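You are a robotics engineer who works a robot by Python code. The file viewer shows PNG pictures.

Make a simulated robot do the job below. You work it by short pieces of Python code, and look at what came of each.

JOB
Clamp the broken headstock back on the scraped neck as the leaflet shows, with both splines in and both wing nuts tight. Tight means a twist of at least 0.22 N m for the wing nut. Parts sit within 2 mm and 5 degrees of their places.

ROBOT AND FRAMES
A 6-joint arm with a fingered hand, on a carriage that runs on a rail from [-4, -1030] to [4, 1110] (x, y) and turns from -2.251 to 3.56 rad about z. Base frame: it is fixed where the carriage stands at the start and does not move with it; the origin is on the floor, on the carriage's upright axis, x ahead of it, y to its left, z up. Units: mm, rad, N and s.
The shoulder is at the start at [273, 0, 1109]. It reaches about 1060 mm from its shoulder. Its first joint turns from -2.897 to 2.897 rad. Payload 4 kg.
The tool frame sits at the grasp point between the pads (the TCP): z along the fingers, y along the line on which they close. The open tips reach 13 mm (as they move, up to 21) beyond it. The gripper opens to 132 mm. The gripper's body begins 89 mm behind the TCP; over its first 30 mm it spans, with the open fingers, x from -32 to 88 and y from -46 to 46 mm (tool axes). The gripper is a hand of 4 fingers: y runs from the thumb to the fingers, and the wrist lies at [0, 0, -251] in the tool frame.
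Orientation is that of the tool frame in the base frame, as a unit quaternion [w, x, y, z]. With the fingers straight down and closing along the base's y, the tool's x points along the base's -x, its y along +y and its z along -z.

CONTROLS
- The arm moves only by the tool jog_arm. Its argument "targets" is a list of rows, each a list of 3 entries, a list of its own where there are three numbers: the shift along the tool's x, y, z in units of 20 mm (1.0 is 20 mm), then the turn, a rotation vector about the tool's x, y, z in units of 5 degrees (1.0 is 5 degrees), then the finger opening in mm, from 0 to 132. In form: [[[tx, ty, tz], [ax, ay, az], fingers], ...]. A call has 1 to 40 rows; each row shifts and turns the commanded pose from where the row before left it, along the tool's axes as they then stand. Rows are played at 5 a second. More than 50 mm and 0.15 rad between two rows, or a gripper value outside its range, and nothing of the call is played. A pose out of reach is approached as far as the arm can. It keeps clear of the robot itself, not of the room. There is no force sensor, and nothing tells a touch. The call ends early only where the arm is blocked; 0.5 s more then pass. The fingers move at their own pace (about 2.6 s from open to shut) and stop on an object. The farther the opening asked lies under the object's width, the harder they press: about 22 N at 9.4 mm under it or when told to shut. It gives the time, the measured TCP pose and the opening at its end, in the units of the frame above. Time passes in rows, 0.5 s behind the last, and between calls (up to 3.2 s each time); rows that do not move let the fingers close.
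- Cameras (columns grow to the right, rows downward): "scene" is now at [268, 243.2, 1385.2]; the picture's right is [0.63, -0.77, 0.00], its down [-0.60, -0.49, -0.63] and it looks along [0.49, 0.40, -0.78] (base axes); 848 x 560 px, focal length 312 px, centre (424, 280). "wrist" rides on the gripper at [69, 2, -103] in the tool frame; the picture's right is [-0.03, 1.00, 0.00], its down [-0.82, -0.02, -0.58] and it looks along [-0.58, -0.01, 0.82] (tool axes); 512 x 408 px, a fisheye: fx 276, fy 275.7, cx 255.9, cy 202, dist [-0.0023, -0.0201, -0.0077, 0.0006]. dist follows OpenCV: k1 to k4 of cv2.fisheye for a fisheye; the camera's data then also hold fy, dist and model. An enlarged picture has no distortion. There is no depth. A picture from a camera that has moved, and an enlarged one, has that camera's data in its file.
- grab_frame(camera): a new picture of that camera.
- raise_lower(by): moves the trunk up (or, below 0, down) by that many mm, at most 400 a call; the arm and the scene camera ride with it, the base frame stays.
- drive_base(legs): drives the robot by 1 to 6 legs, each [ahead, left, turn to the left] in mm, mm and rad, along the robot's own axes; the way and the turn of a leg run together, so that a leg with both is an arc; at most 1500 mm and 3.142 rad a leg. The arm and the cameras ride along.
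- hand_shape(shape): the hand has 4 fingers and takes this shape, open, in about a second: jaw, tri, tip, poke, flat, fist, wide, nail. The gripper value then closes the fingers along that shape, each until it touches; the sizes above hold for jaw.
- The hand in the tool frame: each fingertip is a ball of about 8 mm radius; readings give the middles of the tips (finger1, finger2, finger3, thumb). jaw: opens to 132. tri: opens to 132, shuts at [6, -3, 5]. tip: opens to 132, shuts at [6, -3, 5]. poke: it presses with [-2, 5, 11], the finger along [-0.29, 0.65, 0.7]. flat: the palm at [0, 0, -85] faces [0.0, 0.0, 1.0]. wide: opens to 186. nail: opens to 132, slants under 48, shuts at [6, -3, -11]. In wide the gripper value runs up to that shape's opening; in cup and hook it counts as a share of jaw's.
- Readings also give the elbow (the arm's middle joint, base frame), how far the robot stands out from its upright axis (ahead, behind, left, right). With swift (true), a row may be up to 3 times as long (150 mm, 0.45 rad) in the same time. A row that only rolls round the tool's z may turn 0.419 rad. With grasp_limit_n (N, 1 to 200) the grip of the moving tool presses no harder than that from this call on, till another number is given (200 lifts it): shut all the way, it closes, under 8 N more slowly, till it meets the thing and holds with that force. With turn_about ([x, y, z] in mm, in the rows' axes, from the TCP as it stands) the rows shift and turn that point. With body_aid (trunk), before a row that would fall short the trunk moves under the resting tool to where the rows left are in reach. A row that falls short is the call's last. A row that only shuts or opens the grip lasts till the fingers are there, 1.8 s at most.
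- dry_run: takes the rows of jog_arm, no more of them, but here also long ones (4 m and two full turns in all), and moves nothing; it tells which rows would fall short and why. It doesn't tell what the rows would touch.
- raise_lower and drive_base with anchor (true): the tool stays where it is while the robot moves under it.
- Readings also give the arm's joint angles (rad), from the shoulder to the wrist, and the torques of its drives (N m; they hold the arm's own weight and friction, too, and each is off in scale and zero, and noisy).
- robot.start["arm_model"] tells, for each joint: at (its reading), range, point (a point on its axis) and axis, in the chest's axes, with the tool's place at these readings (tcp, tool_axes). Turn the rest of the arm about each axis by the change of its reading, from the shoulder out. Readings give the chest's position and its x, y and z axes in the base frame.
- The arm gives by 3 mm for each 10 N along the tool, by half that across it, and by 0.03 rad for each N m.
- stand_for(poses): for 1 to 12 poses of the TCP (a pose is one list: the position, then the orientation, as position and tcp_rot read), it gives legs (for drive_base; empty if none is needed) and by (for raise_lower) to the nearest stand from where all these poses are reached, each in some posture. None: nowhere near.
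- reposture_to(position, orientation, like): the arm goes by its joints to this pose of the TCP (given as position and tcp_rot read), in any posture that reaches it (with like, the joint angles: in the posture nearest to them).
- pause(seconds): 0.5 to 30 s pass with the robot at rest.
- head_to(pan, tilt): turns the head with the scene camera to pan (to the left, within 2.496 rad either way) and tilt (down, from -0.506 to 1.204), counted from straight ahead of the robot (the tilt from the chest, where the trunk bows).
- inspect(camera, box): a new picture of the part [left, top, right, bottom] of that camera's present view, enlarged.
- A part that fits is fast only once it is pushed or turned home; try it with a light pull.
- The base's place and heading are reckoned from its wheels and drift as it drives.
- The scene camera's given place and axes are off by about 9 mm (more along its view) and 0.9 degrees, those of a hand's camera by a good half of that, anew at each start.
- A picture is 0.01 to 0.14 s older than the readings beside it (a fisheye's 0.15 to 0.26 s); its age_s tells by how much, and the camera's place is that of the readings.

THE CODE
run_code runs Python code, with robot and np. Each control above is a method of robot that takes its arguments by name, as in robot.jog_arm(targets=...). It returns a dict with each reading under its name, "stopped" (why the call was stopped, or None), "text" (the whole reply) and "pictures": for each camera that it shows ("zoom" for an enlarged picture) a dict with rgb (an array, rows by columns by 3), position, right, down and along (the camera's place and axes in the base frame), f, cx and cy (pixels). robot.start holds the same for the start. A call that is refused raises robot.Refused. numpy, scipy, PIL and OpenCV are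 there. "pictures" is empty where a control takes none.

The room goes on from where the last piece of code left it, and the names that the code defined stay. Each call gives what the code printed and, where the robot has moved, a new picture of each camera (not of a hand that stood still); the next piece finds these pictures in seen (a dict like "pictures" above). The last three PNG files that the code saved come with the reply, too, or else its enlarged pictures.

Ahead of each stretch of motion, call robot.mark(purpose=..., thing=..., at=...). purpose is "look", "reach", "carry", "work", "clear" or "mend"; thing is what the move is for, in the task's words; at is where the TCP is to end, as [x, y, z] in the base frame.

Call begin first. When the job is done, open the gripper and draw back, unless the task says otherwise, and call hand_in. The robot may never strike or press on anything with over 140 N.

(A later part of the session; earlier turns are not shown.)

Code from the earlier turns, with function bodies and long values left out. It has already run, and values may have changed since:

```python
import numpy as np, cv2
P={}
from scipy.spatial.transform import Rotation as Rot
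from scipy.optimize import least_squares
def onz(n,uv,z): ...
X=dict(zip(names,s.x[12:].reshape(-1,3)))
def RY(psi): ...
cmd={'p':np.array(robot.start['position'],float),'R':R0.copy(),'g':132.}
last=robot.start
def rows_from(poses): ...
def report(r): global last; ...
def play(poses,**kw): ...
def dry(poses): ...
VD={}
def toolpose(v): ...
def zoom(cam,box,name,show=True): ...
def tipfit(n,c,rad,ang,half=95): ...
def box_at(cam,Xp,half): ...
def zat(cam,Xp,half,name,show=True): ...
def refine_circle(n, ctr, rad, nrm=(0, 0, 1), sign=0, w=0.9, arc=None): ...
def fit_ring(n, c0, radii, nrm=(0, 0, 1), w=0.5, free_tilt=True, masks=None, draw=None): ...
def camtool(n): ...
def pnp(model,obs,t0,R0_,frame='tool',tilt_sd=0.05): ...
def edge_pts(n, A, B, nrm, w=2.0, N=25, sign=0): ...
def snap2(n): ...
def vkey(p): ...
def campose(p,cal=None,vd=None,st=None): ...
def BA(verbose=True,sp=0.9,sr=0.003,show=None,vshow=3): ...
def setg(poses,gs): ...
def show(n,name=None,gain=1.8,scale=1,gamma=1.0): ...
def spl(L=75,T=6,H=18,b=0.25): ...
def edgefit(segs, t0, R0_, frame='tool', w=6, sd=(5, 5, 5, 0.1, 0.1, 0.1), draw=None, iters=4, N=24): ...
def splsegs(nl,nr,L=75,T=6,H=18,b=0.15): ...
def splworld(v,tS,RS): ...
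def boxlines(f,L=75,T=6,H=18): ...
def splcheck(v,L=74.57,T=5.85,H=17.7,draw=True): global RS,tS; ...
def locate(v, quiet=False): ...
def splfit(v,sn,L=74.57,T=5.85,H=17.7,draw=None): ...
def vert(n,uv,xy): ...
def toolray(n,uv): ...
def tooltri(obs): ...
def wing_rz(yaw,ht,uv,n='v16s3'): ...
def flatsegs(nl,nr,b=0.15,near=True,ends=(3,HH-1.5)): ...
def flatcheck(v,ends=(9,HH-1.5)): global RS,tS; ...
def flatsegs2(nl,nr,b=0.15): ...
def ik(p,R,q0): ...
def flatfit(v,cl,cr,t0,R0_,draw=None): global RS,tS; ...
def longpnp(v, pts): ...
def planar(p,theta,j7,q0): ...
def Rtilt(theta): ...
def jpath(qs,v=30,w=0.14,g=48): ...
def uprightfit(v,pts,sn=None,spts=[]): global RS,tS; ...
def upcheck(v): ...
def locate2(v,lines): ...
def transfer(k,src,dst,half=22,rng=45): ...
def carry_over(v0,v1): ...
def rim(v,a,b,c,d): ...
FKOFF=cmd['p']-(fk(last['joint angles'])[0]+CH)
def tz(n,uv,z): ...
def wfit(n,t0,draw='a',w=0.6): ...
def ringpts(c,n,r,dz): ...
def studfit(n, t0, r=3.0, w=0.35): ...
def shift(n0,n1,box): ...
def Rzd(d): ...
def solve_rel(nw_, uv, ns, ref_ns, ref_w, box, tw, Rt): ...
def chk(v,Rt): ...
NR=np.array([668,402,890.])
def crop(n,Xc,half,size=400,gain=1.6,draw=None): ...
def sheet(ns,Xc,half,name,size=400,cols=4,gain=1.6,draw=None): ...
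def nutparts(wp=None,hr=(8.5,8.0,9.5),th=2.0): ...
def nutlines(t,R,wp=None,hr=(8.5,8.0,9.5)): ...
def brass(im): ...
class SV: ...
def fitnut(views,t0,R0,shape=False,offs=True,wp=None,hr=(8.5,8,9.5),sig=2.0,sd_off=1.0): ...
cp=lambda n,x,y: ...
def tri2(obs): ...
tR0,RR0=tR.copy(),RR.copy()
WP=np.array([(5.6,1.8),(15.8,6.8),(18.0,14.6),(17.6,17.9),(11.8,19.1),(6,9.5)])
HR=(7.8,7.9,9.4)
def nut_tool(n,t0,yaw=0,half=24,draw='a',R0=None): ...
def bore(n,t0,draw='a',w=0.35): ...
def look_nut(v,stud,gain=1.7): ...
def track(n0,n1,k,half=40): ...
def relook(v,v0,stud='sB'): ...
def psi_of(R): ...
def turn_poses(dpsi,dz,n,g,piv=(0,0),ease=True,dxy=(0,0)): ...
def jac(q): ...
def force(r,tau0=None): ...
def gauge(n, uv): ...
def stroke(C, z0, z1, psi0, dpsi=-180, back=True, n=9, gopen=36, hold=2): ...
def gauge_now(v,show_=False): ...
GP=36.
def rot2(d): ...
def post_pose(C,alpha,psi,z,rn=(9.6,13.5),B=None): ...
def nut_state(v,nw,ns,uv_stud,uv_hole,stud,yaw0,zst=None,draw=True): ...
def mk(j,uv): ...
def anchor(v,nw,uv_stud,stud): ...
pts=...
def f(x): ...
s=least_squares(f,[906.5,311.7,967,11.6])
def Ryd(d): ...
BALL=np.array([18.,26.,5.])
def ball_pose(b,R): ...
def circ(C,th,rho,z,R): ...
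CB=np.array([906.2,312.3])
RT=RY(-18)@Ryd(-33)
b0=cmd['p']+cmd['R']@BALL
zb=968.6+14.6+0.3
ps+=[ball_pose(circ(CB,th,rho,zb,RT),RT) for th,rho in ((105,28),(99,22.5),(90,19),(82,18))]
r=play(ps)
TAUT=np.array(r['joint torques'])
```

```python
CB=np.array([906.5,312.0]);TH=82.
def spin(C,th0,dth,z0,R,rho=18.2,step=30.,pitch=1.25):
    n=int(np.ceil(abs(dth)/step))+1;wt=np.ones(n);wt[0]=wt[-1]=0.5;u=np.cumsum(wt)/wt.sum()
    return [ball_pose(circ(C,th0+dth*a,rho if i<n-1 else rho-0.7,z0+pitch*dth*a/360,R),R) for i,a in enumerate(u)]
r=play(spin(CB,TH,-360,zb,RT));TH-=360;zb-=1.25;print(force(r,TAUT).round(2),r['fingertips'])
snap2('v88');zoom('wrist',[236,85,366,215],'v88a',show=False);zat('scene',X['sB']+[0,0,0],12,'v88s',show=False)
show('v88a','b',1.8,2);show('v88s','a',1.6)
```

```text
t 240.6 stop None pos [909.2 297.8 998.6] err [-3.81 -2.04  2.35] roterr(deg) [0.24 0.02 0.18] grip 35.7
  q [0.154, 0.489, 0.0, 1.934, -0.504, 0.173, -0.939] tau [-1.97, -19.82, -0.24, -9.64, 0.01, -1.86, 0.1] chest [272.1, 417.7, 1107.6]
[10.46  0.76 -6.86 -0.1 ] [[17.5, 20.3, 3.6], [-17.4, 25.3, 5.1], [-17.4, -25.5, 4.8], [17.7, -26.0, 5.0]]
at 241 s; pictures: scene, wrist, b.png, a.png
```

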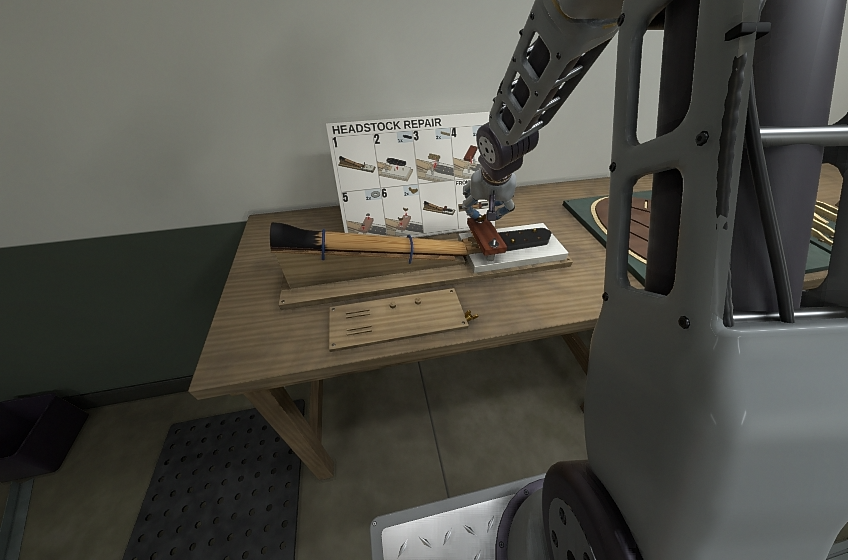

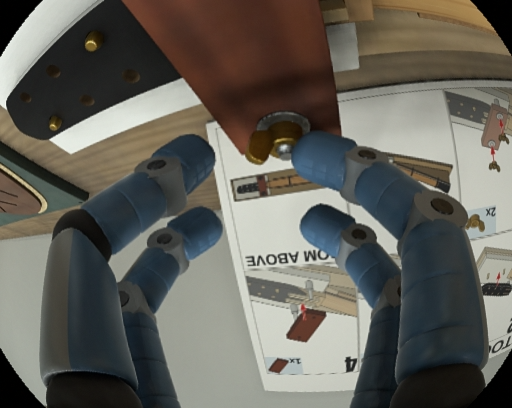

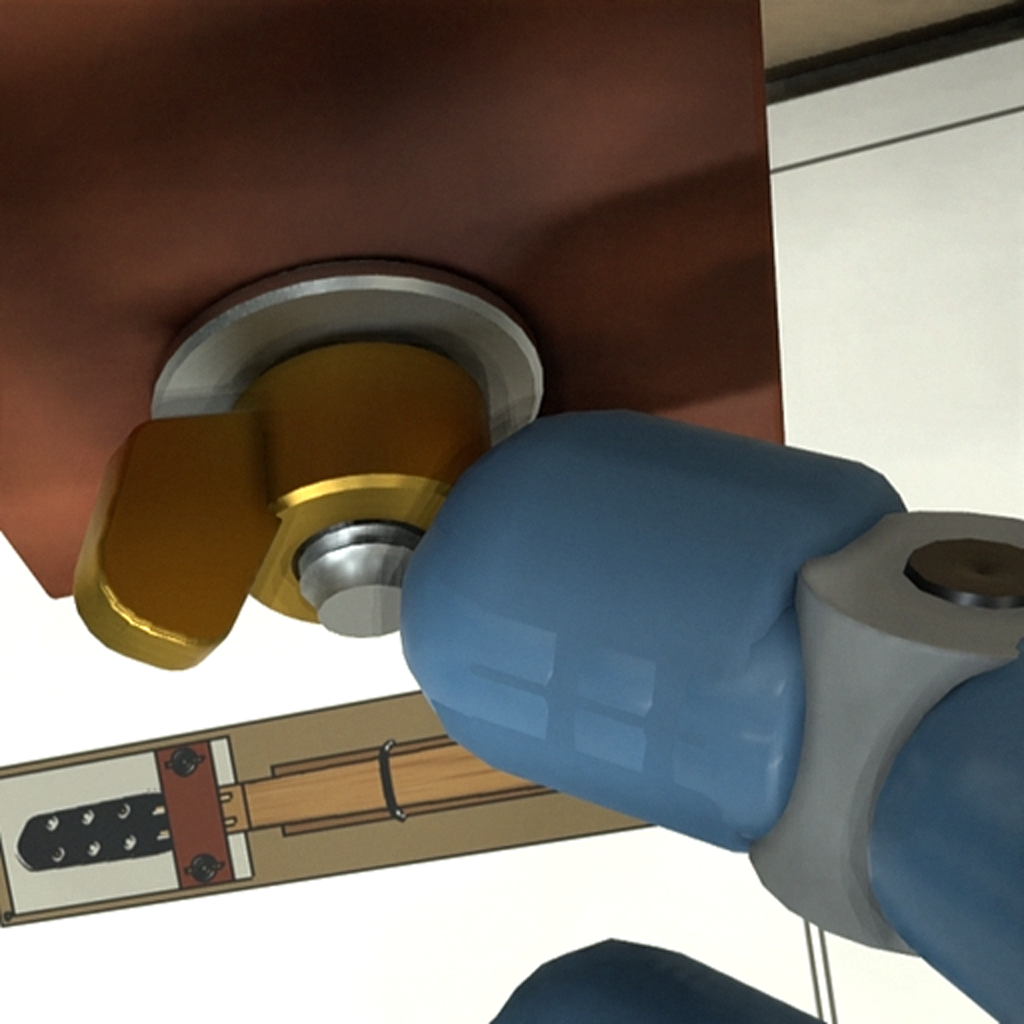

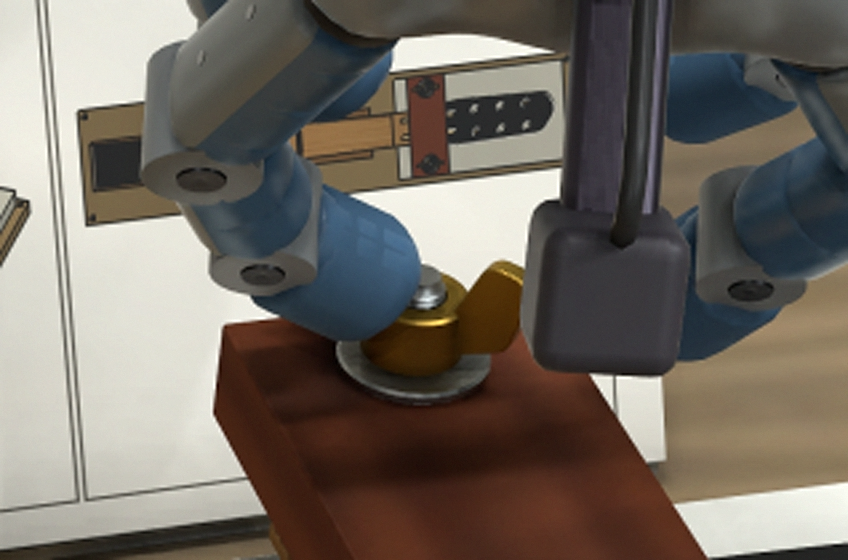

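```python
ps=[ball_pose(circ(CB,TH+4,20.8,zb+0.5,RT),RT),ball_pose(circ(CB,TH+2,21,zb+0.5,RT),RT)]+spin(CB,TH,-180,zb+0.5,RT,rho=20.4)
r=play(ps,grasp_limit_n=200);TH-=180;zb-=0.62;print(force(r,TAUT).round(2),r['fingertips'])
snap2('v89');zoom('wrist',[270,95,400,225],'v89a',show=False);zat('scene',X['sB']+[0,0,0],12,'v89s',show=False)
show('v89a','b',1.8,2);show('v89s','a',1.6)
```

```text
t 242.9 stop None pos [911.5 261.5 996. ] err [ 3.67 -1.5  -0.12] roterr(deg) [ 0.16 -0.59 -0.29] grip 35.9
  q [0.222, 0.501, 0.0, 1.92, -0.344, 0.148, -1.147] tau [1.3, -21.83, -0.06, -5.02, -0.29, 0.81, -0.23] chest [272.7, 417.8, 1107.4]
[-5.01 -1.74 -1.21  0.28] [[18.6, 26.8, 6.8], [-17.4, 25.3, 5.1], [-17.4, -25.5, 4.8], [17.7, -26.0, 5.0]]
at 243 s; pictures: scene, wrist, b.png, a.png
```

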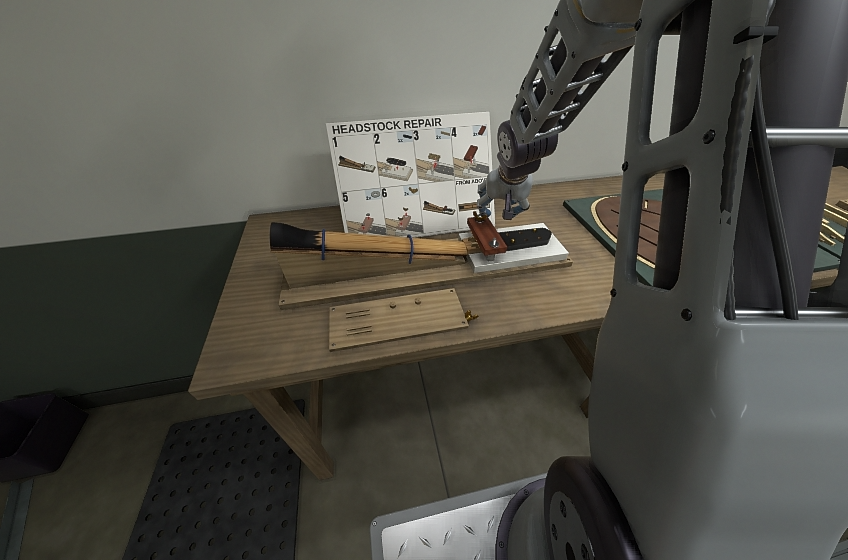

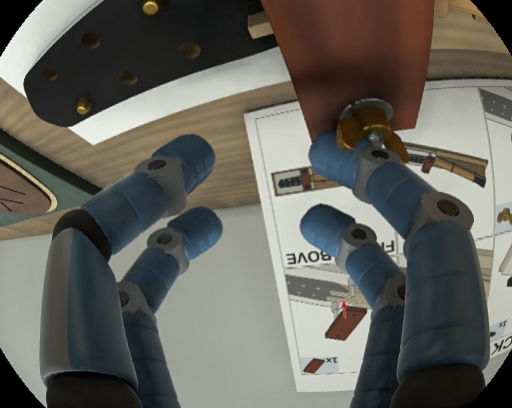

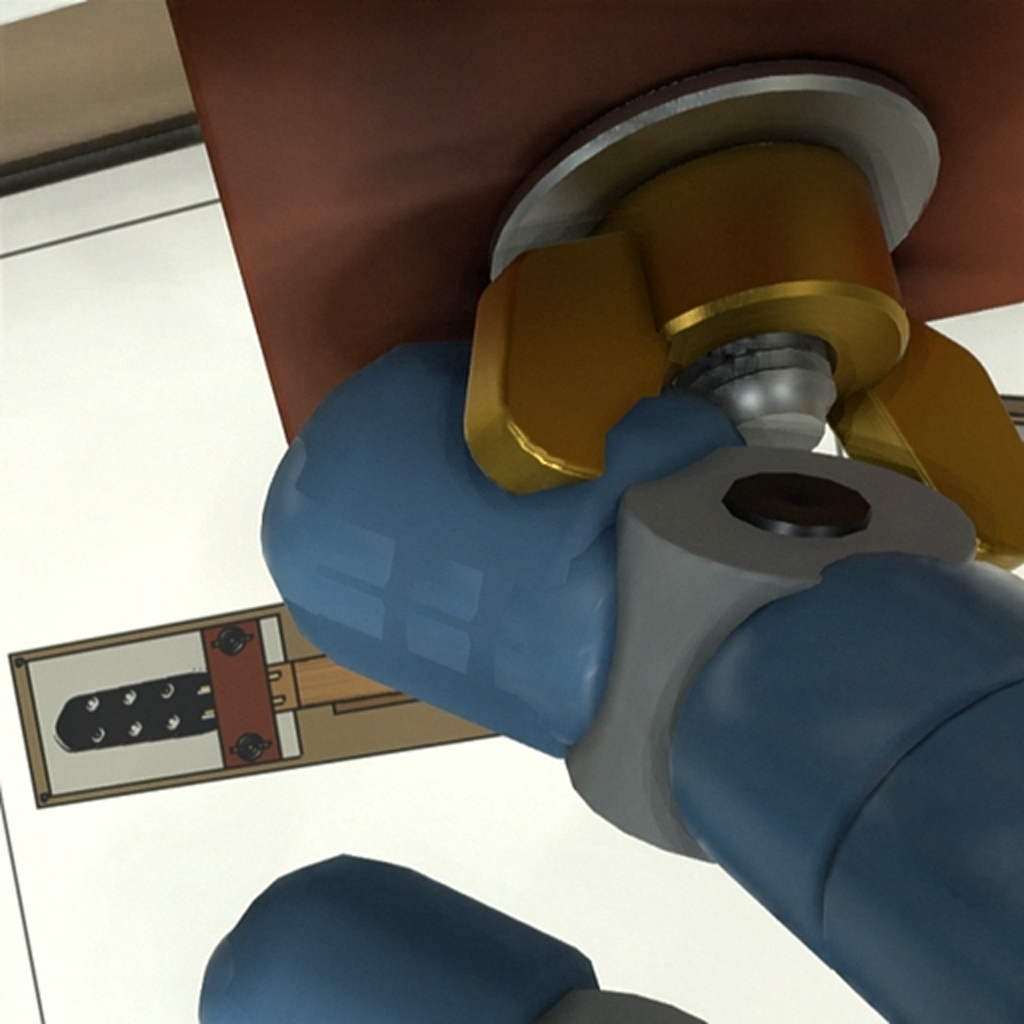

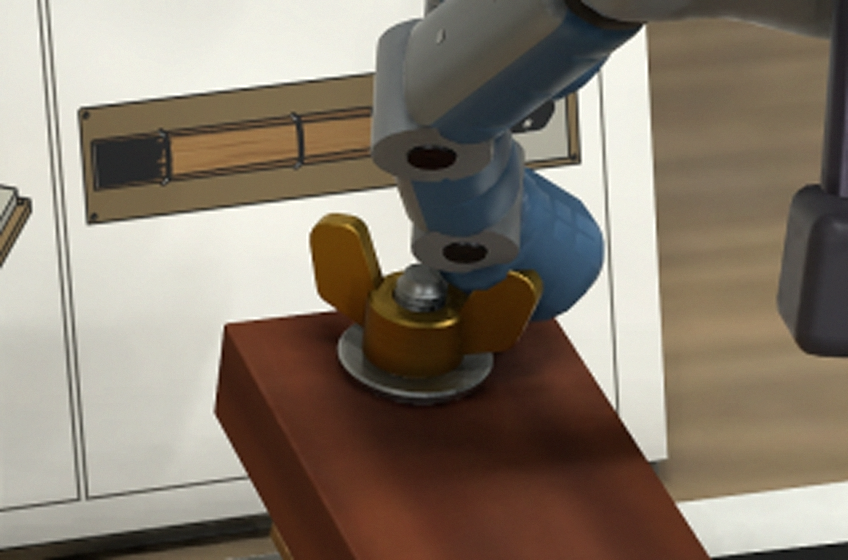

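```python
zat('scene',[856,312,965],26,'v89w',show=False)
r=play(spin(CB,TH,-240,zb+0.5,RT,rho=20.4));TH-=240;zb-=0.83;print(force(r,TAUT).round(2),r['fingertips'])
snap2('v90');zat('wrist',X['sB']-[0,0,8],55,'v90a',show=False);zat('scene',X['sB']+[0,0,0],12,'v90s',show=False);zat('scene',[856,312,965],26,'v90w',show=False)
show('v90a','b',1.8,2);show('v90s','a',1.6);show('v90w','c',1.6)
```

```text
t 245.2 stop None pos [929.3 288.6 994. ] err [ 0.46 -1.29 -1.29] roterr(deg) [ 0.28 -0.35 -0.14] grip 36.5
  q [0.164, 0.529, 0.0, 1.874, -0.452, 0.182, -0.997] tau [-0.18, -23.99, -0.15, -7.74, -0.24, -0.25, 0.01] chest [272.6, 417.8, 1107.5]
[-1.61 -0.13  1.68  0.05] [[17.7, 26.4, 5.0], [-17.4, 25.3, 5.1], [-17.4, -25.5, 4.8], [17.7, -26.0, 5.0]]
at 245 s; pictures: scene, wrist, b.png, a.png, c.png
```

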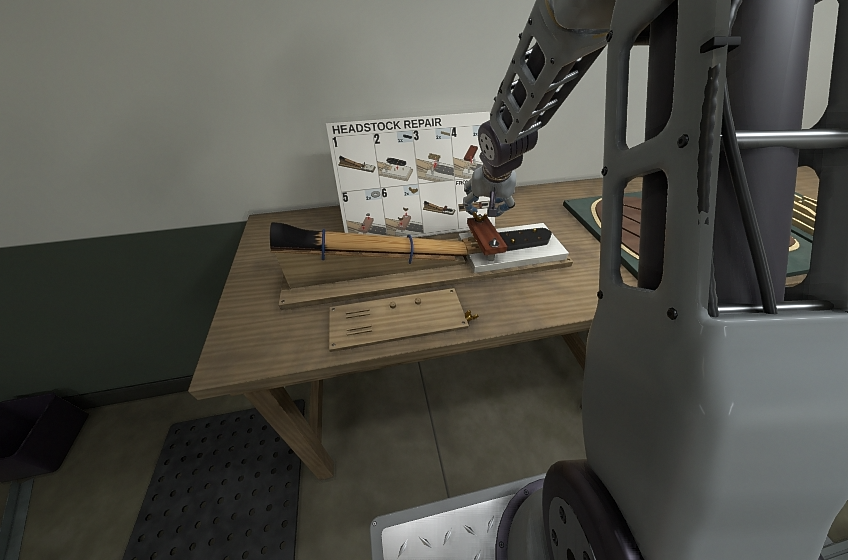

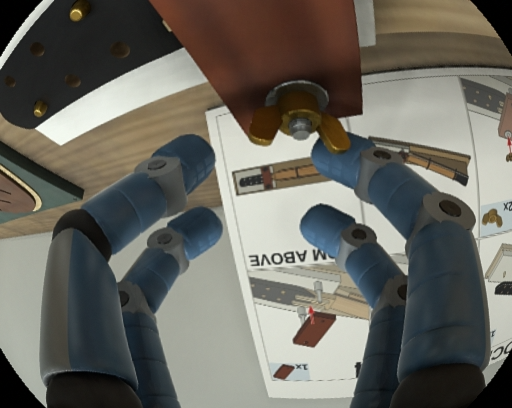

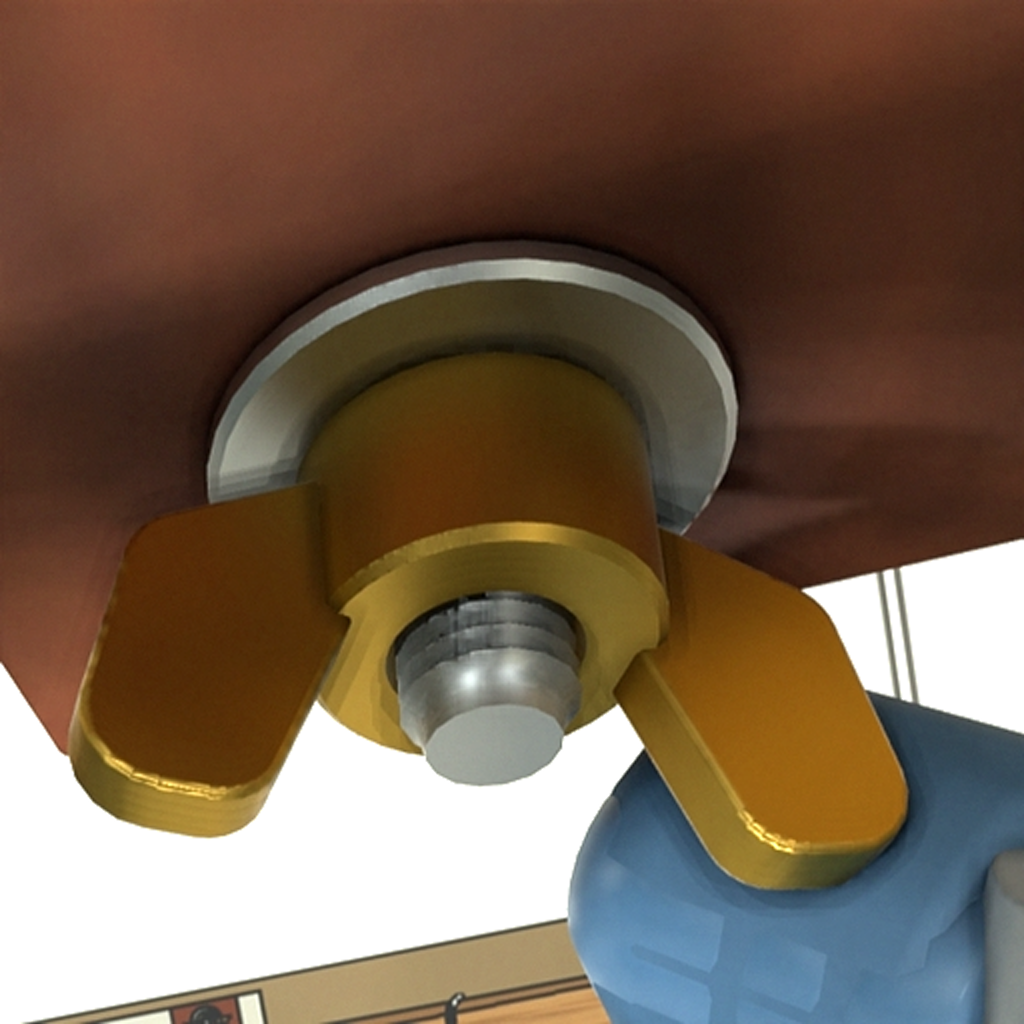

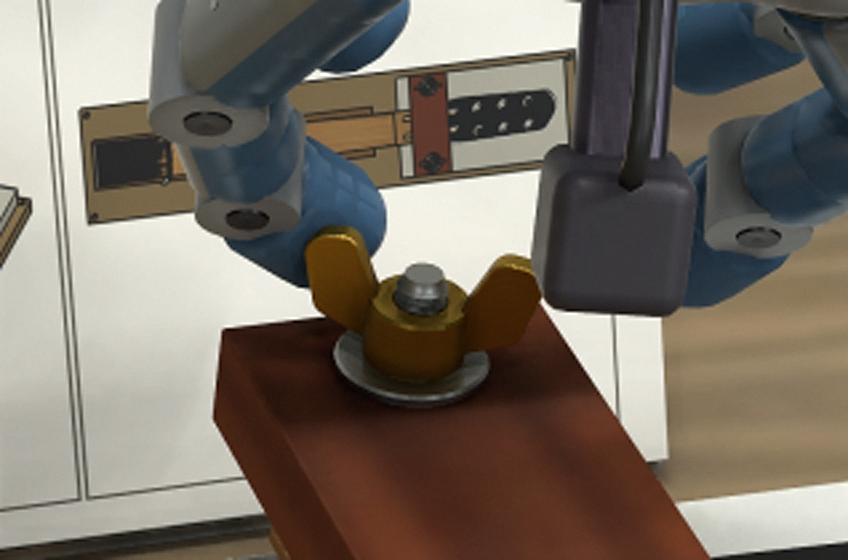

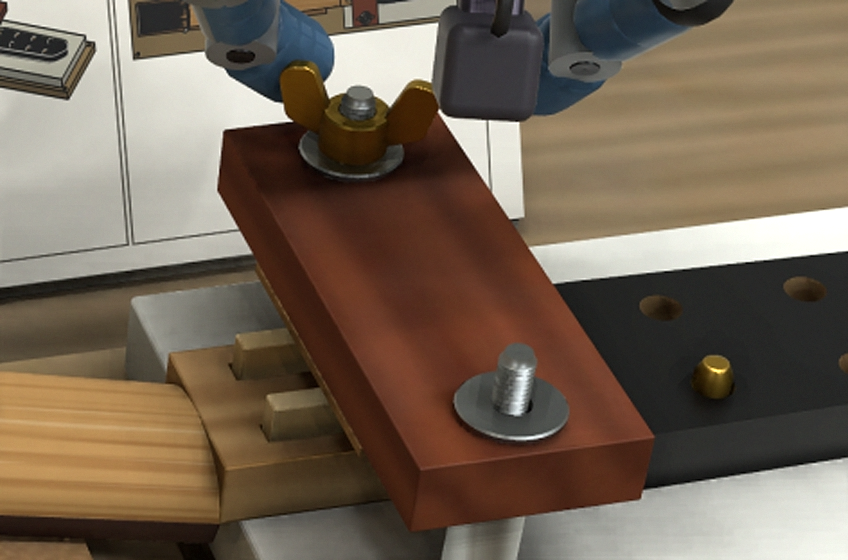

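```python
for a,b in (('v70s','v89w'),('v89w','v90w')):
    print(a,b,'front corner',shift(a,b,(385,440,450,540)),'front R',shift(a,b,(620,415,670,505))[0],'washer',shift(a,b,(450,400,570,450))[0],'pin',shift(a,b,(690,345,740,405))[0],'spline',shift(a,b,(255,385,300,445))[0])
print('rear corner v86s->v89s->v90s',shift('v86s','v89s',(205,395,260,470))[0],shift('v89s','v90s',(205,305,260,430))[0],'leaflet',shift('v89s','v90s',(60,90,150,230))[0])
print('rear corner v75s->v90s',vert('v75s',(226,356),(922,337.5)),vert('v87s',(226,324),(922,337.5)),vert('v89s',(226,324),(922,337.5)),vert('v90s',(223,329),(922,337.5)))
for n,uv in (('v86s',(422,286)),('v88s',(420,293)),('v89s',(420,297)),('v90s',(420,300))):
    uh=refine_circle(n,vert(n,uv,X['sB'][:2]),4.4,w=0.6);print(n,vert(n,uh[0],X['sB'][:2])[2],uh[1])
h=np.r_[X['sB'][:2],975.6];VN=[SV('v90s',h,half=24,size=300)]
tn,Rn,_,_=fitnut(VN,h-[0,0,9.4],Rzd(60),wp=WP,hr=HR,sig=1.5,offs=False);print(np.degrees(np.arctan2(Rn[1,0],Rn[0,0])))
sheet(['v86s','v88s','v89s','v90s'],h,32,'a',size=500,cols=2,gain=2.0)
```

```text
v70s v89w front corner (array([ 0.15, -0.27]), np.float32(0.81498885)) front R [0.14 0.1 ] washer [ 0.49 -0.33] pin [0.07 0.14] spline [-50.42 -37.17]
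v89w v90w front corner (array([ 1.06, -3.01]), np.float32(0.9821639)) front R [ 1.49 -0.93] washer [ 0.77 -3.47] pin [ 0.29 -0.14] spline [0.07 0.31]
rear corner v86s->v89s->v90s [-0.29  1.38] [-2.11  4.94] leaflet [0.42 0.03]
rear corner v75s->v90s [921.77 336.92 965.44] [921.77 336.92 965.44] [921.75 336.85 965.42] [921.96 337.39 964.45]
v86s 978.5668667544202 4.392726384299431
v88s 977.5438629695786 4.141240424540881
v89s 976.3916281197448 3.8825301401458128
v90s 975.630576459012 4.171895070111784
cost 2899.8 t [909.07 310.84 962.7 ] axis [ 0.18 -0.12  0.98] wing [0.49 0.87 0.01] offs [0. 0.]
60.41710525126542
at 245 s; pictures: a.png
```

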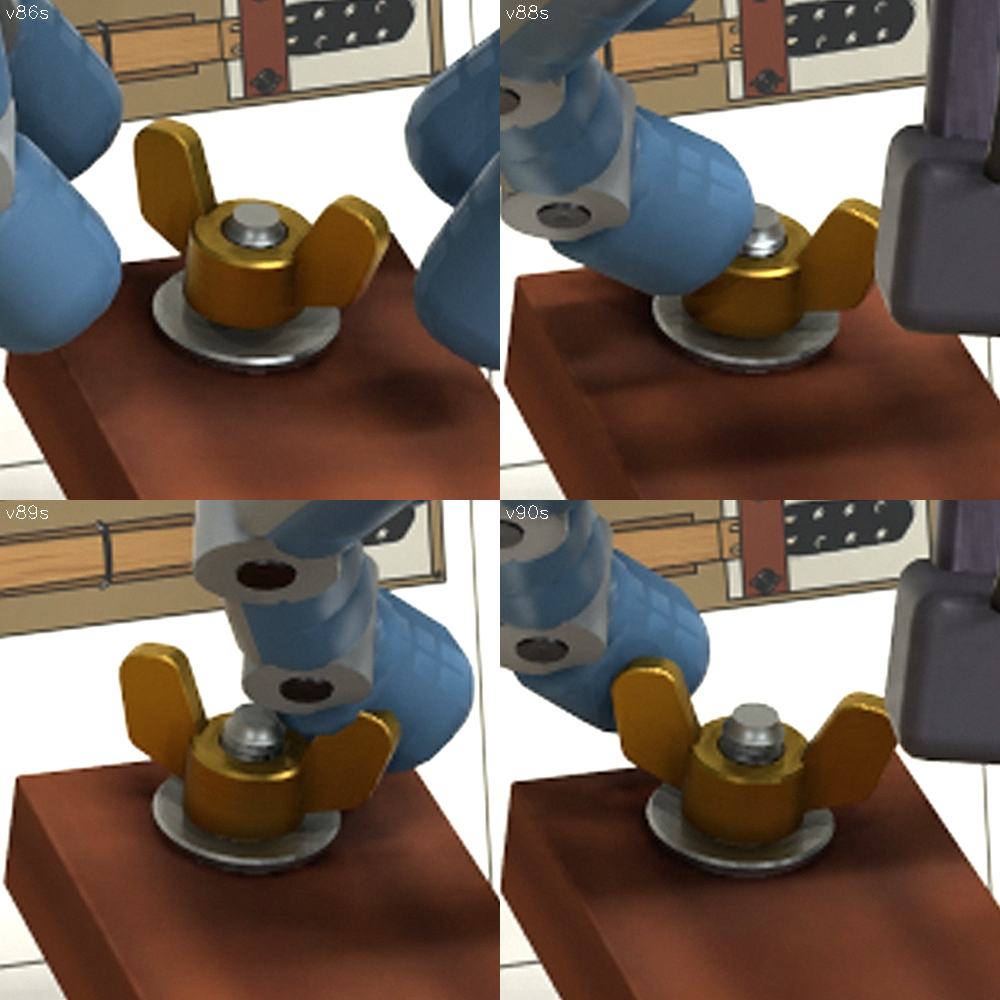

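```python
VS2=[SV(n,NR+[4,0,4]) for n in ['b1','w6','v1d','v69n','v70n']]
tR,RR,_,_=fitnut(VS2,tR0,RR0,wp=WP,hr=HR,sig=1.5)
aR,wR=RR[:,2],RR[:,0]
RP=np.c_[-wR,np.cross(-aR,-wR),-aR];print(RP,np.linalg.det(RP))
gp=tR+14*wR+14.8*aR;TP=gp-RP@np.array([18,0,4.0]);print('ball',gp,'TCP',TP)
print(FKOFF)
q0=np.array(last['joint angles'])
for off in (0,30):
    print(ik(TP+aR*off,RP,np.array([0.4,0.3,0,2.1,-1.0,0.8,-2.3])))
sheet(['b1','w6','v1d','v69n','v70n'],NR+[4,0,4],30,'a',cols=3,draw=nutlines(tR,RR,WP,HR))
```

```text
cost 120.5 t [673.01 409.8  886.54] axis [-0.02 -0.73  0.69] wing [-0.06  0.69  0.73] offs [ 0.   0.2  0.3  0.2  0.1  0.1  0.3  0.1 -0.3  0.1]
[[ 0.06 -1.    0.02]
 [-0.69 -0.03  0.73]
 [-0.73 -0.06 -0.69]] 0.9999999999999998
ball [671.91 408.62 906.85] TCP [670.78 418.05 922.66]
[ 1.28 -0.01  1.81]
(array([ 0.44,  0.6 ,  0.  ,  2.21,  0.93,  0.99, -4.42]), np.float64(3.264509403733232e-13))
(array([ 0.48,  0.56,  0.  ,  2.18,  0.86,  1.04, -4.37]), np.float64(2.0000109980035143e-13))
at 245 s; pictures: a.png
```

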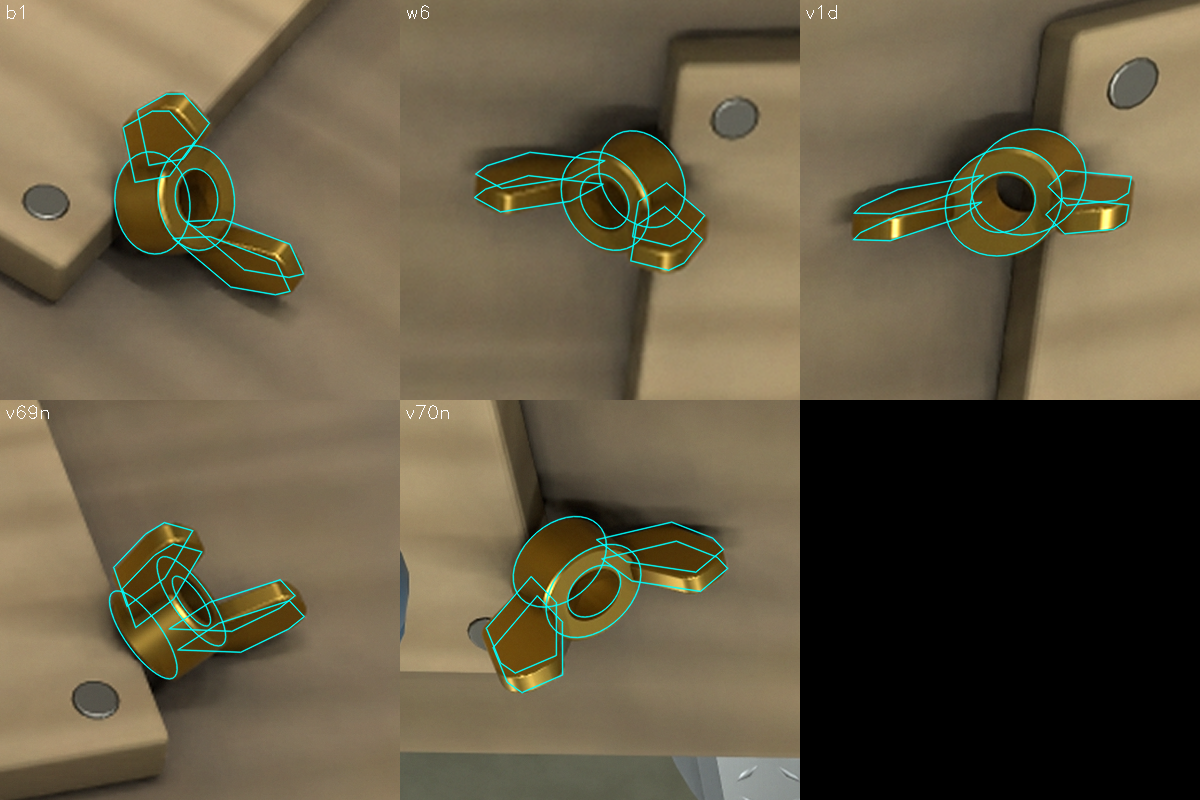

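```python
q0=ik(cmd['p'],cmd['R'],np.array(last['joint angles']))[0]
q1=ik(cmd['p']+[0,0,28],cmd['R'],q0)[0]
q2=ik(np.array([820,330,1050.]),RY(-110)@Ryd(-8),np.array([0.2,0.4,0,1.8,0,0.8,0.2]))[0]
q4=ik(TP+aR*34,RP,np.array([0.48,0.56,0,2.18,0.86,1.04,1.9]))[0]
q3=ik(TP+aR*60+[8,10,22],Rzd(14)@RP@Ryd(6),q4)[0]
print(np.array([q0,q1,q2,q3,q4]))
ps,Q=jpath([q0,q1,q2,q3,q4],v=32,w=0.14,g=24)
ps=[(p,R,36 if i<4 else 24) for i,(p,R,g) in enumerate(ps)];ps[-1]=(TP+aR*34,RP,24)
HP=np.array([(x,y,z) for x in(-28,28) for y,z in((-34,13),(34,13),(-50,-25),(50,-25),(-55,-60),(55,-60))]+[(88,y,-89) for y in(-20,20)]+[(-54,0,-105),(60,0,-80)])
for (p,R,g),q in zip(ps,Q):
    A=p+HP@R.T;over=(A[:,0]>780)&(A[:,1]>270)&(A[:,1]<350)
    print(p.round(),q.round(2),'low',A[:,2].min().round(),'over bar',A[over,2].min().round() if over.any() else '-')
rows=rows_from(ps);print(max(np.linalg.norm(r_[1]) for r_ in rows)*np.radians(5),max(np.linalg.norm(r_[0]) for r_ in rows)*20);dry(ps)
```

```text
[[ 0.16  0.53  0.    1.87 -0.45  0.19 -1.  ]
 [ 0.16  0.48  0.    1.85 -0.34  0.25 -1.11]
 [ 0.1   0.46  0.    1.69 -0.16  1.03  0.33]
 [ 0.42  0.49  0.    2.06  0.62  1.15  2.01]
 [ 0.49  0.56  0.    2.18  0.85  1.04  1.92]]
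[ 929.  290. 1006.] [ 0.16  0.51  0.    1.87 -0.41  0.21 -1.04] low 979.0 over bar 979.0
[ 927.  289. 1024.] [ 0.16  0.48  0.    1.85 -0.33  0.27 -1.11] low 998.0 over bar 998.0
[ 915.  289. 1027.] [ 0.16  0.48  0.    1.82 -0.29  0.38 -1.04] low 1002.0 over bar 1004.0
[ 904.  291. 1030.] [ 0.15  0.47  0.    1.8  -0.27  0.48 -0.94] low 1004.0 over bar 1004.0
[ 894.  294. 1032.] [ 0.15  0.47  0.    1.78 -0.25  0.56 -0.83] low 1007.0 over bar 1007.0
[ 884.  297. 1034.] [ 0.14  0.47  0.    1.76 -0.24  0.63 -0.71] low 1010.0 over bar 1010.0
[ 874.  300. 1036.] [ 0.13  0.47  0.    1.75 -0.23  0.7  -0.58] low 1013.0 over bar 1013.0
[ 865.  304. 1038.] [ 0.13  0.46  0.    1.74 -0.23  0.76 -0.46] low 1017.0 over bar 1017.0
[ 856.  308. 1041.] [ 0.12  0.46  0.    1.72 -0.22  0.82 -0.33] low 1020.0 over bar 1020.0
[ 847.  312. 1043.] [ 0.11  0.46  0.    1.71 -0.21  0.87 -0.2 ] low 1024.0 over bar 1024.0
[ 839.  316. 1046.] [ 0.11  0.46  0.    1.71 -0.2   0.92 -0.07] low 1027.0 over bar 1027.0
[ 832.  320. 1048.] [ 0.1   0.46  0.    1.7  -0.19  0.97  0.06] low 1030.0 over bar 1030.0
[ 826.  324. 1049.] [ 0.1   0.46  0.    1.69 -0.18  1.    0.19] low 1032.0 over bar 1033.0
[ 821.  329. 1050.] [ 0.1   0.46  0.    1.69 -0.16  1.03  0.31] low 1033.0 over bar 1033.0
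[ 817.  334. 1049.] [ 0.1   0.46  0.    1.69 -0.14  1.04  0.43] low 1033.0 over bar 1033.0
[ 812.  337. 1048.] [ 0.1   0.46  0.    1.7  -0.11  1.05  0.55] low 1031.0 over bar 1031.0
[ 807.  340. 1045.] [ 0.11  0.46  0.    1.7  -0.09  1.06  0.67] low 1028.0 over bar 1028.0
[ 801.  342. 1042.] [ 0.12  0.46  0.    1.71 -0.06  1.07  0.78] low 1025.0 over bar 1025.0
[ 794.  343. 1039.] [ 0.13  0.46  0.    1.72 -0.04  1.08  0.89] low 1021.0 over bar 1021.0
[ 787.  344. 1036.] [ 0.14  0.46  0.    1.73 -0.01  1.09  1.  ] low 1017.0 over bar 1017.0
[ 780.  345. 1032.] [0.15 0.46 0.   1.74 0.02 1.1  1.11] low 1012.0 over bar 1012.0
[ 772.  346. 1028.] [0.17 0.46 0.   1.76 0.05 1.1  1.21] low 1007.0 over bar 1007.0
[ 764.  347. 1024.] [0.18 0.46 0.   1.77 0.08 1.11 1.31] low 1002.0 over bar 1002.0
[ 755.  348. 1019.] [0.2  0.47 0.   1.79 0.11 1.12 1.41] low 997.0 over bar 1032.0
[ 747.  349. 1015.] [0.21 0.47 0.   1.81 0.15 1.12 1.51] low 991.0 over bar 1076.0
[ 738.  351. 1011.] [0.23 0.47 0.   1.83 0.19 1.13 1.6 ] low 986.0 over bar 1067.0
[ 728.  354. 1007.] [0.25 0.47 0.   1.85 0.23 1.13 1.68] low 981.0 over bar 1058.0
[ 719.  357. 1002.] [0.28 0.47 0.   1.88 0.28 1.13 1.76] low 976.0 over bar 1053.0
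[710. 360. 998.] [0.3  0.47 0.   1.91 0.33 1.14 1.84] low 971.0 over bar 1043.0
[701. 365. 995.] [0.32 0.48 0.   1.94 0.38 1.14 1.9 ] low 966.0 over bar 1032.0
[693. 370. 991.] [0.35 0.48 0.   1.97 0.45 1.14 1.95] low 962.0 over bar -
[685. 376. 988.] [0.38 0.48 0.   2.01 0.52 1.14 1.99] low 959.0 over bar -
[678. 384. 986.] [0.41 0.49 0.   2.05 0.61 1.15 2.01] low 956.0 over bar -
[674. 390. 971.] [0.45 0.51 0.   2.11 0.72 1.11 1.98] low 940.0 over bar -
[672. 393. 954.] [0.47 0.54 0.   2.16 0.81 1.06 1.94] low 923.0 over bar -
[670. 393. 946.] [0.49 0.56 0.   2.18 0.85 1.04 1.92] low 915.0 over bar -
0.1365500495336829 18.60522167719594
36 rows: every row is in reach
fingertips at the last pose, as now bent (base frame): [[646.0, 384.0, 927.0], [644.0, 408.0, 953.0], [696.0, 410.0, 956.0], [698.0, 385.0, 930.0]]
at 245 s; pictures: scene, wrist
```

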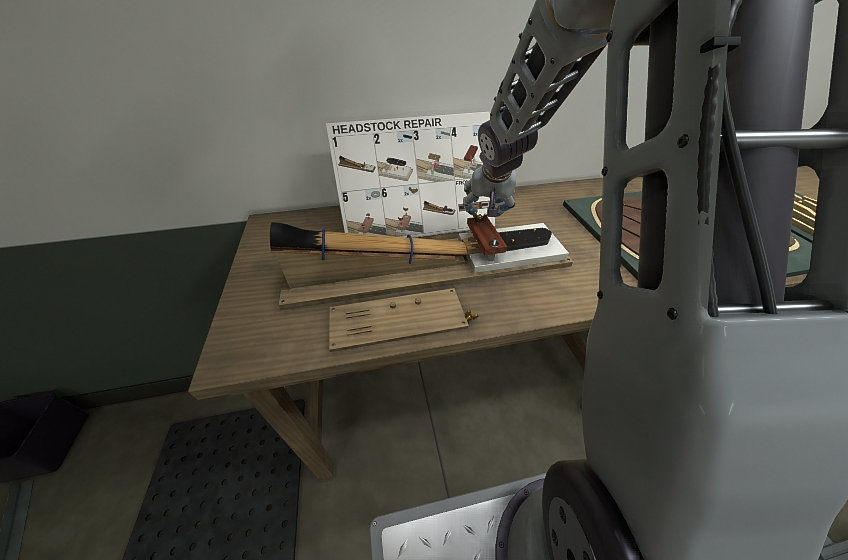

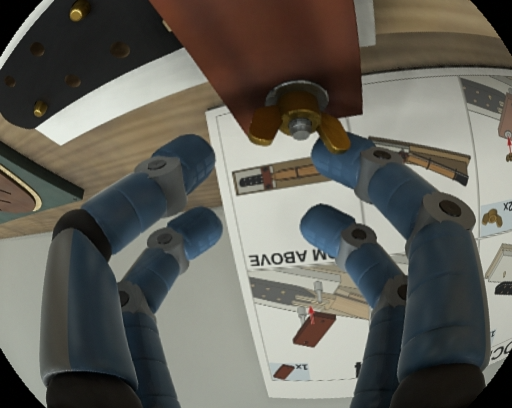

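```python
robot.mark(purpose='reach',thing='wing nut',at=list(TP))
p0=cmd['p'].copy();ps2=[(p0+[0.5,0,4],cmd['R'],36)]+ps+[(TP+aR*31,RP,24)]
r=play(ps2);r=robot.pause(seconds=0.5);report(r)
snap2('v91');zat('wrist',tR+10*aR,48,'v91a',show=False);zat('scene',tR+20*aR,18,'v91s',show=False)
show('v91a','b',1.8,2);show('v91s','a',1.6)
```

```text
t 253.3 stop None pos [670.6 394.9 942.9] err [ 0.38 -0.6  -1.01] roterr(deg) [-0.24 -0.41 -0.03] grip 24.4
  q [0.482, 0.562, 0.0, 2.183, 0.866, 1.031, 1.904] tau [-0.66, -21.14, -0.26, -4.26, 0.16, 0.76, 0.04] chest [272.6, 417.8, 1107.5]
t 253.8 stop None pos [670.7 394.8 943. ] err [ 0.48 -0.7  -0.91] roterr(deg) [-0.24 -0.41 -0.03] grip 24.4
  q [0.482, 0.562, 0.0, 2.182, 0.864, 1.031, 1.904] tau [-0.04, -21.26, -0.16, -4.46, 0.22, 0.85, 0.02] chest [272.6, 417.8, 1107.5]
at 254 s; pictures: scene, wrist, b.png, a.png
```

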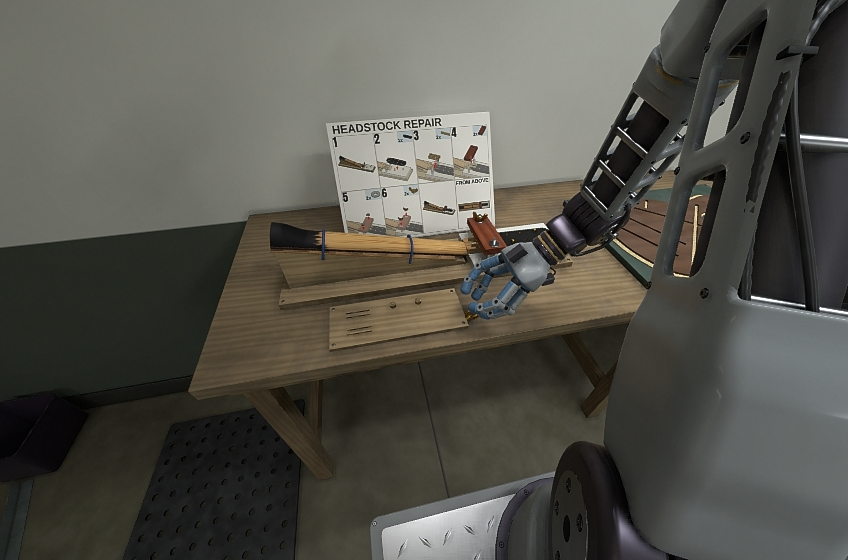

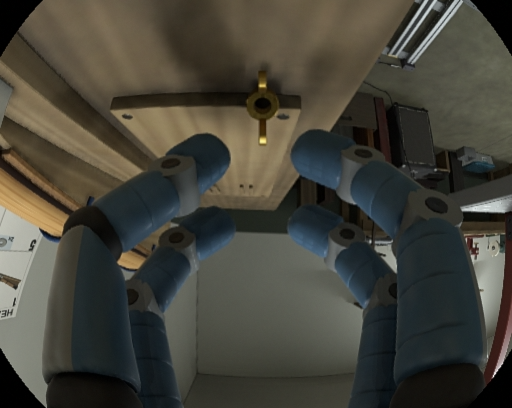

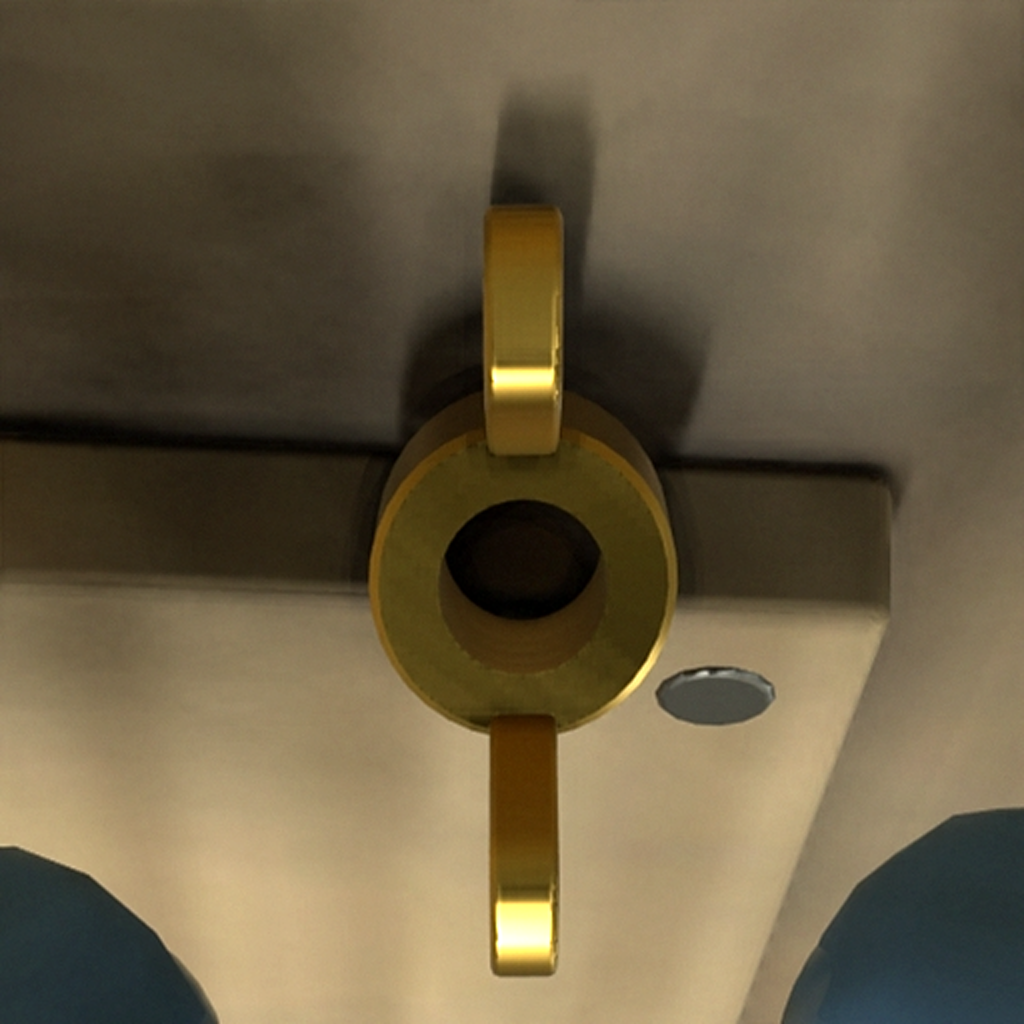

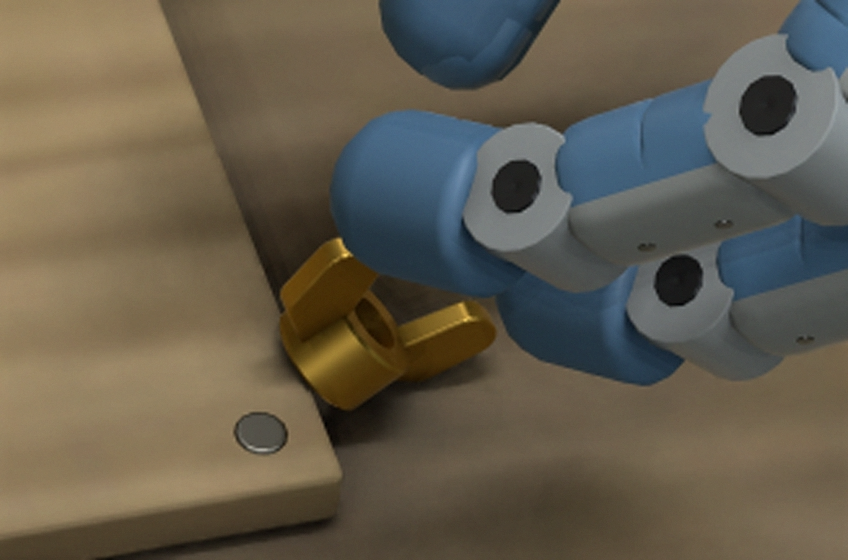

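```python
p,R=toolpose('v91');print('expected',R.T@(tR-p),R.T@RR)
t0=tz('v91a',(262,292),(R.T@(tR+9.4*aR-p))[2]);print(t0)
def bore2(n,t0,draw='a',w=0.35,a0=(0,0,-1.)):
    p,R=toolpose(P[n]['view']);t0=np.array(t0,float)
    def mk(j,uv):
        d=tz(n,uv,t0[2])-t0
        if j==0: return True
        if j==1: return abs(d[1])>3
        return np.hypot(d[0],d[1])<4.0
    c,nn,e=fit_ring(n,p+R@t0,[(4.4,0),(7.55,0),(4.4,-9.5)],nrm=R@np.array(a0),w=w,masks=mk,draw=draw)
    t=R.T@(c-p);a=R.T@nn;print('hub top in tool',t,'axis',a,'tilt',np.degrees(np.arccos(-a[2])).round(1),'e',round(e,3));return t,a
th,ah=bore2('v91a',t0,w=0.45)
print('wing tips',tz('v91a',(262,487),t0[2]-8.3),tz('v91a',(262,103),t0[2]+2.7))
```

```text
expected [31.02  1.41 49.32] [[-1.   -0.    0.  ]
 [-0.    1.   -0.01]
 [-0.   -0.01 -1.  ]]
[29.55  2.15 39.92]
hub top in tool [29.56  2.08 39.09] axis [-0.01 -0.02 -1.  ] tilt 1.3 e 0.022
wing tips [11.4   1.74 31.62] [46.89  2.43 42.62]
at 254 s; pictures: a.png
```

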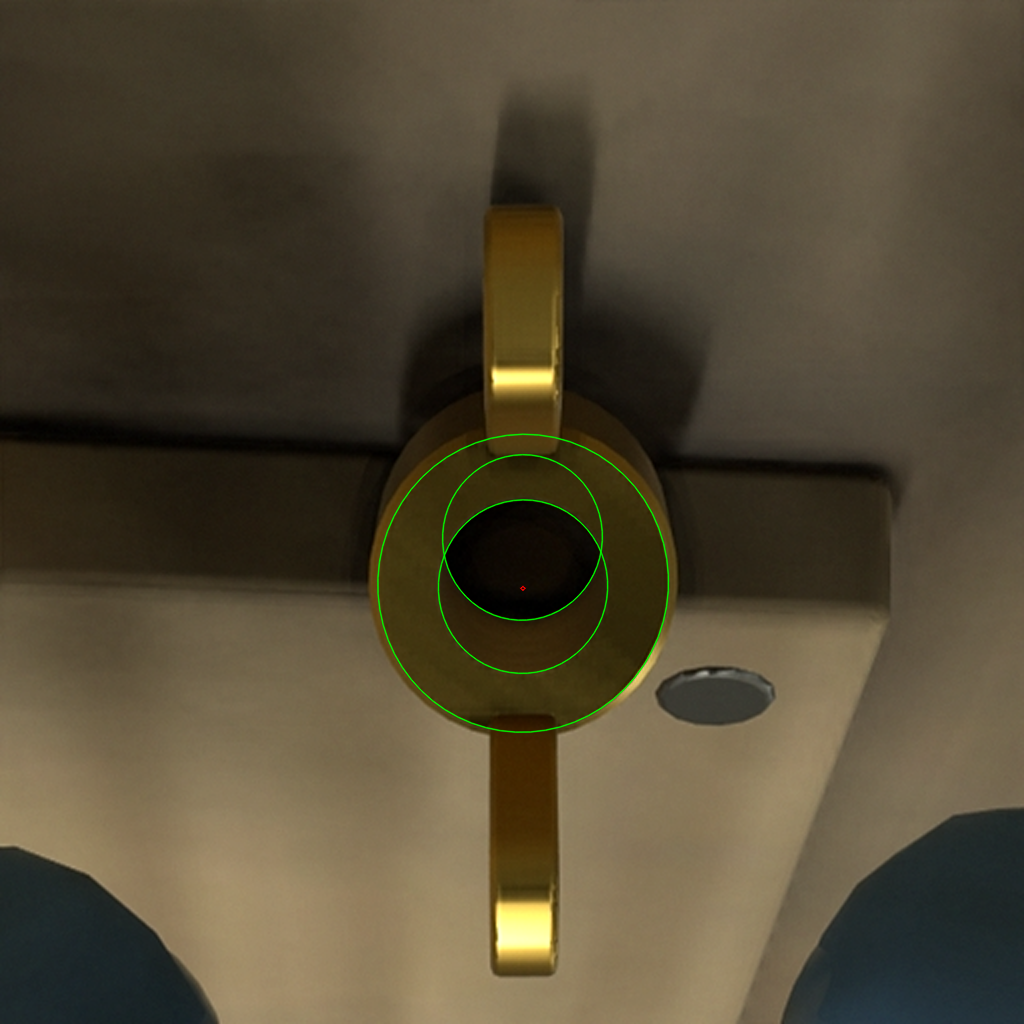

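```python
p0=cmd['p'].copy();d=np.array([-2.0,1.45,30.1])
ps=[(p0+RP@np.r_[d[:2]*min(1,2.2*u),d[2]*u],RP,24) for u in (0.08,0.25,0.47,0.68,0.85,0.96,1)]
r=play(ps);r=robot.pause(seconds=0.5);report(r)
snap2('v92');zoom('wrist',[201,75,321,195],'v92a',show=False);zat('scene',tR+20*aR,18,'v92s',show=False)
p,R=toolpose('v92');t0=tz('v92a',refine_circle('v92a',p+R@np.array([31.5,0.5,9.4]),4.4,nrm=aR,w=2.0)[0],9.4);th,ah=bore2('v92a',t0,w=0.45,draw='b');show('v92s','a',1.6)
```

```text
t 255.4 stop None pos [670.7 417.1 924.1] err [ 1.5  -1.63 -0.54] roterr(deg) [-0.24 -0.26  0.03] grip 24.4
  q [0.438, 0.593, 0.0, 2.211, 0.929, 0.981, 1.861] tau [-0.42, -21.2, -0.19, -3.74, 0.3, 0.76, -0.03] chest [272.6, 417.8, 1107.5]
t 255.9 stop None pos [670.7 417.  924.1] err [ 1.5  -1.73 -0.54] roterr(deg) [-0.24 -0.26  0.03] grip 24.4
  q [0.438, 0.593, 0.0, 2.211, 0.929, 0.981, 1.861] tau [-0.09, -21.22, -0.24, -4.0, 0.21, 0.91, 0.02] chest [272.6, 417.8, 1107.5]
hub top in tool [31.26  0.84 10.29] axis [-0.02 -0.02 -1.  ] tilt 1.4 e 0.023
at 256 s; pictures: scene, wrist, b.png, a.png
```

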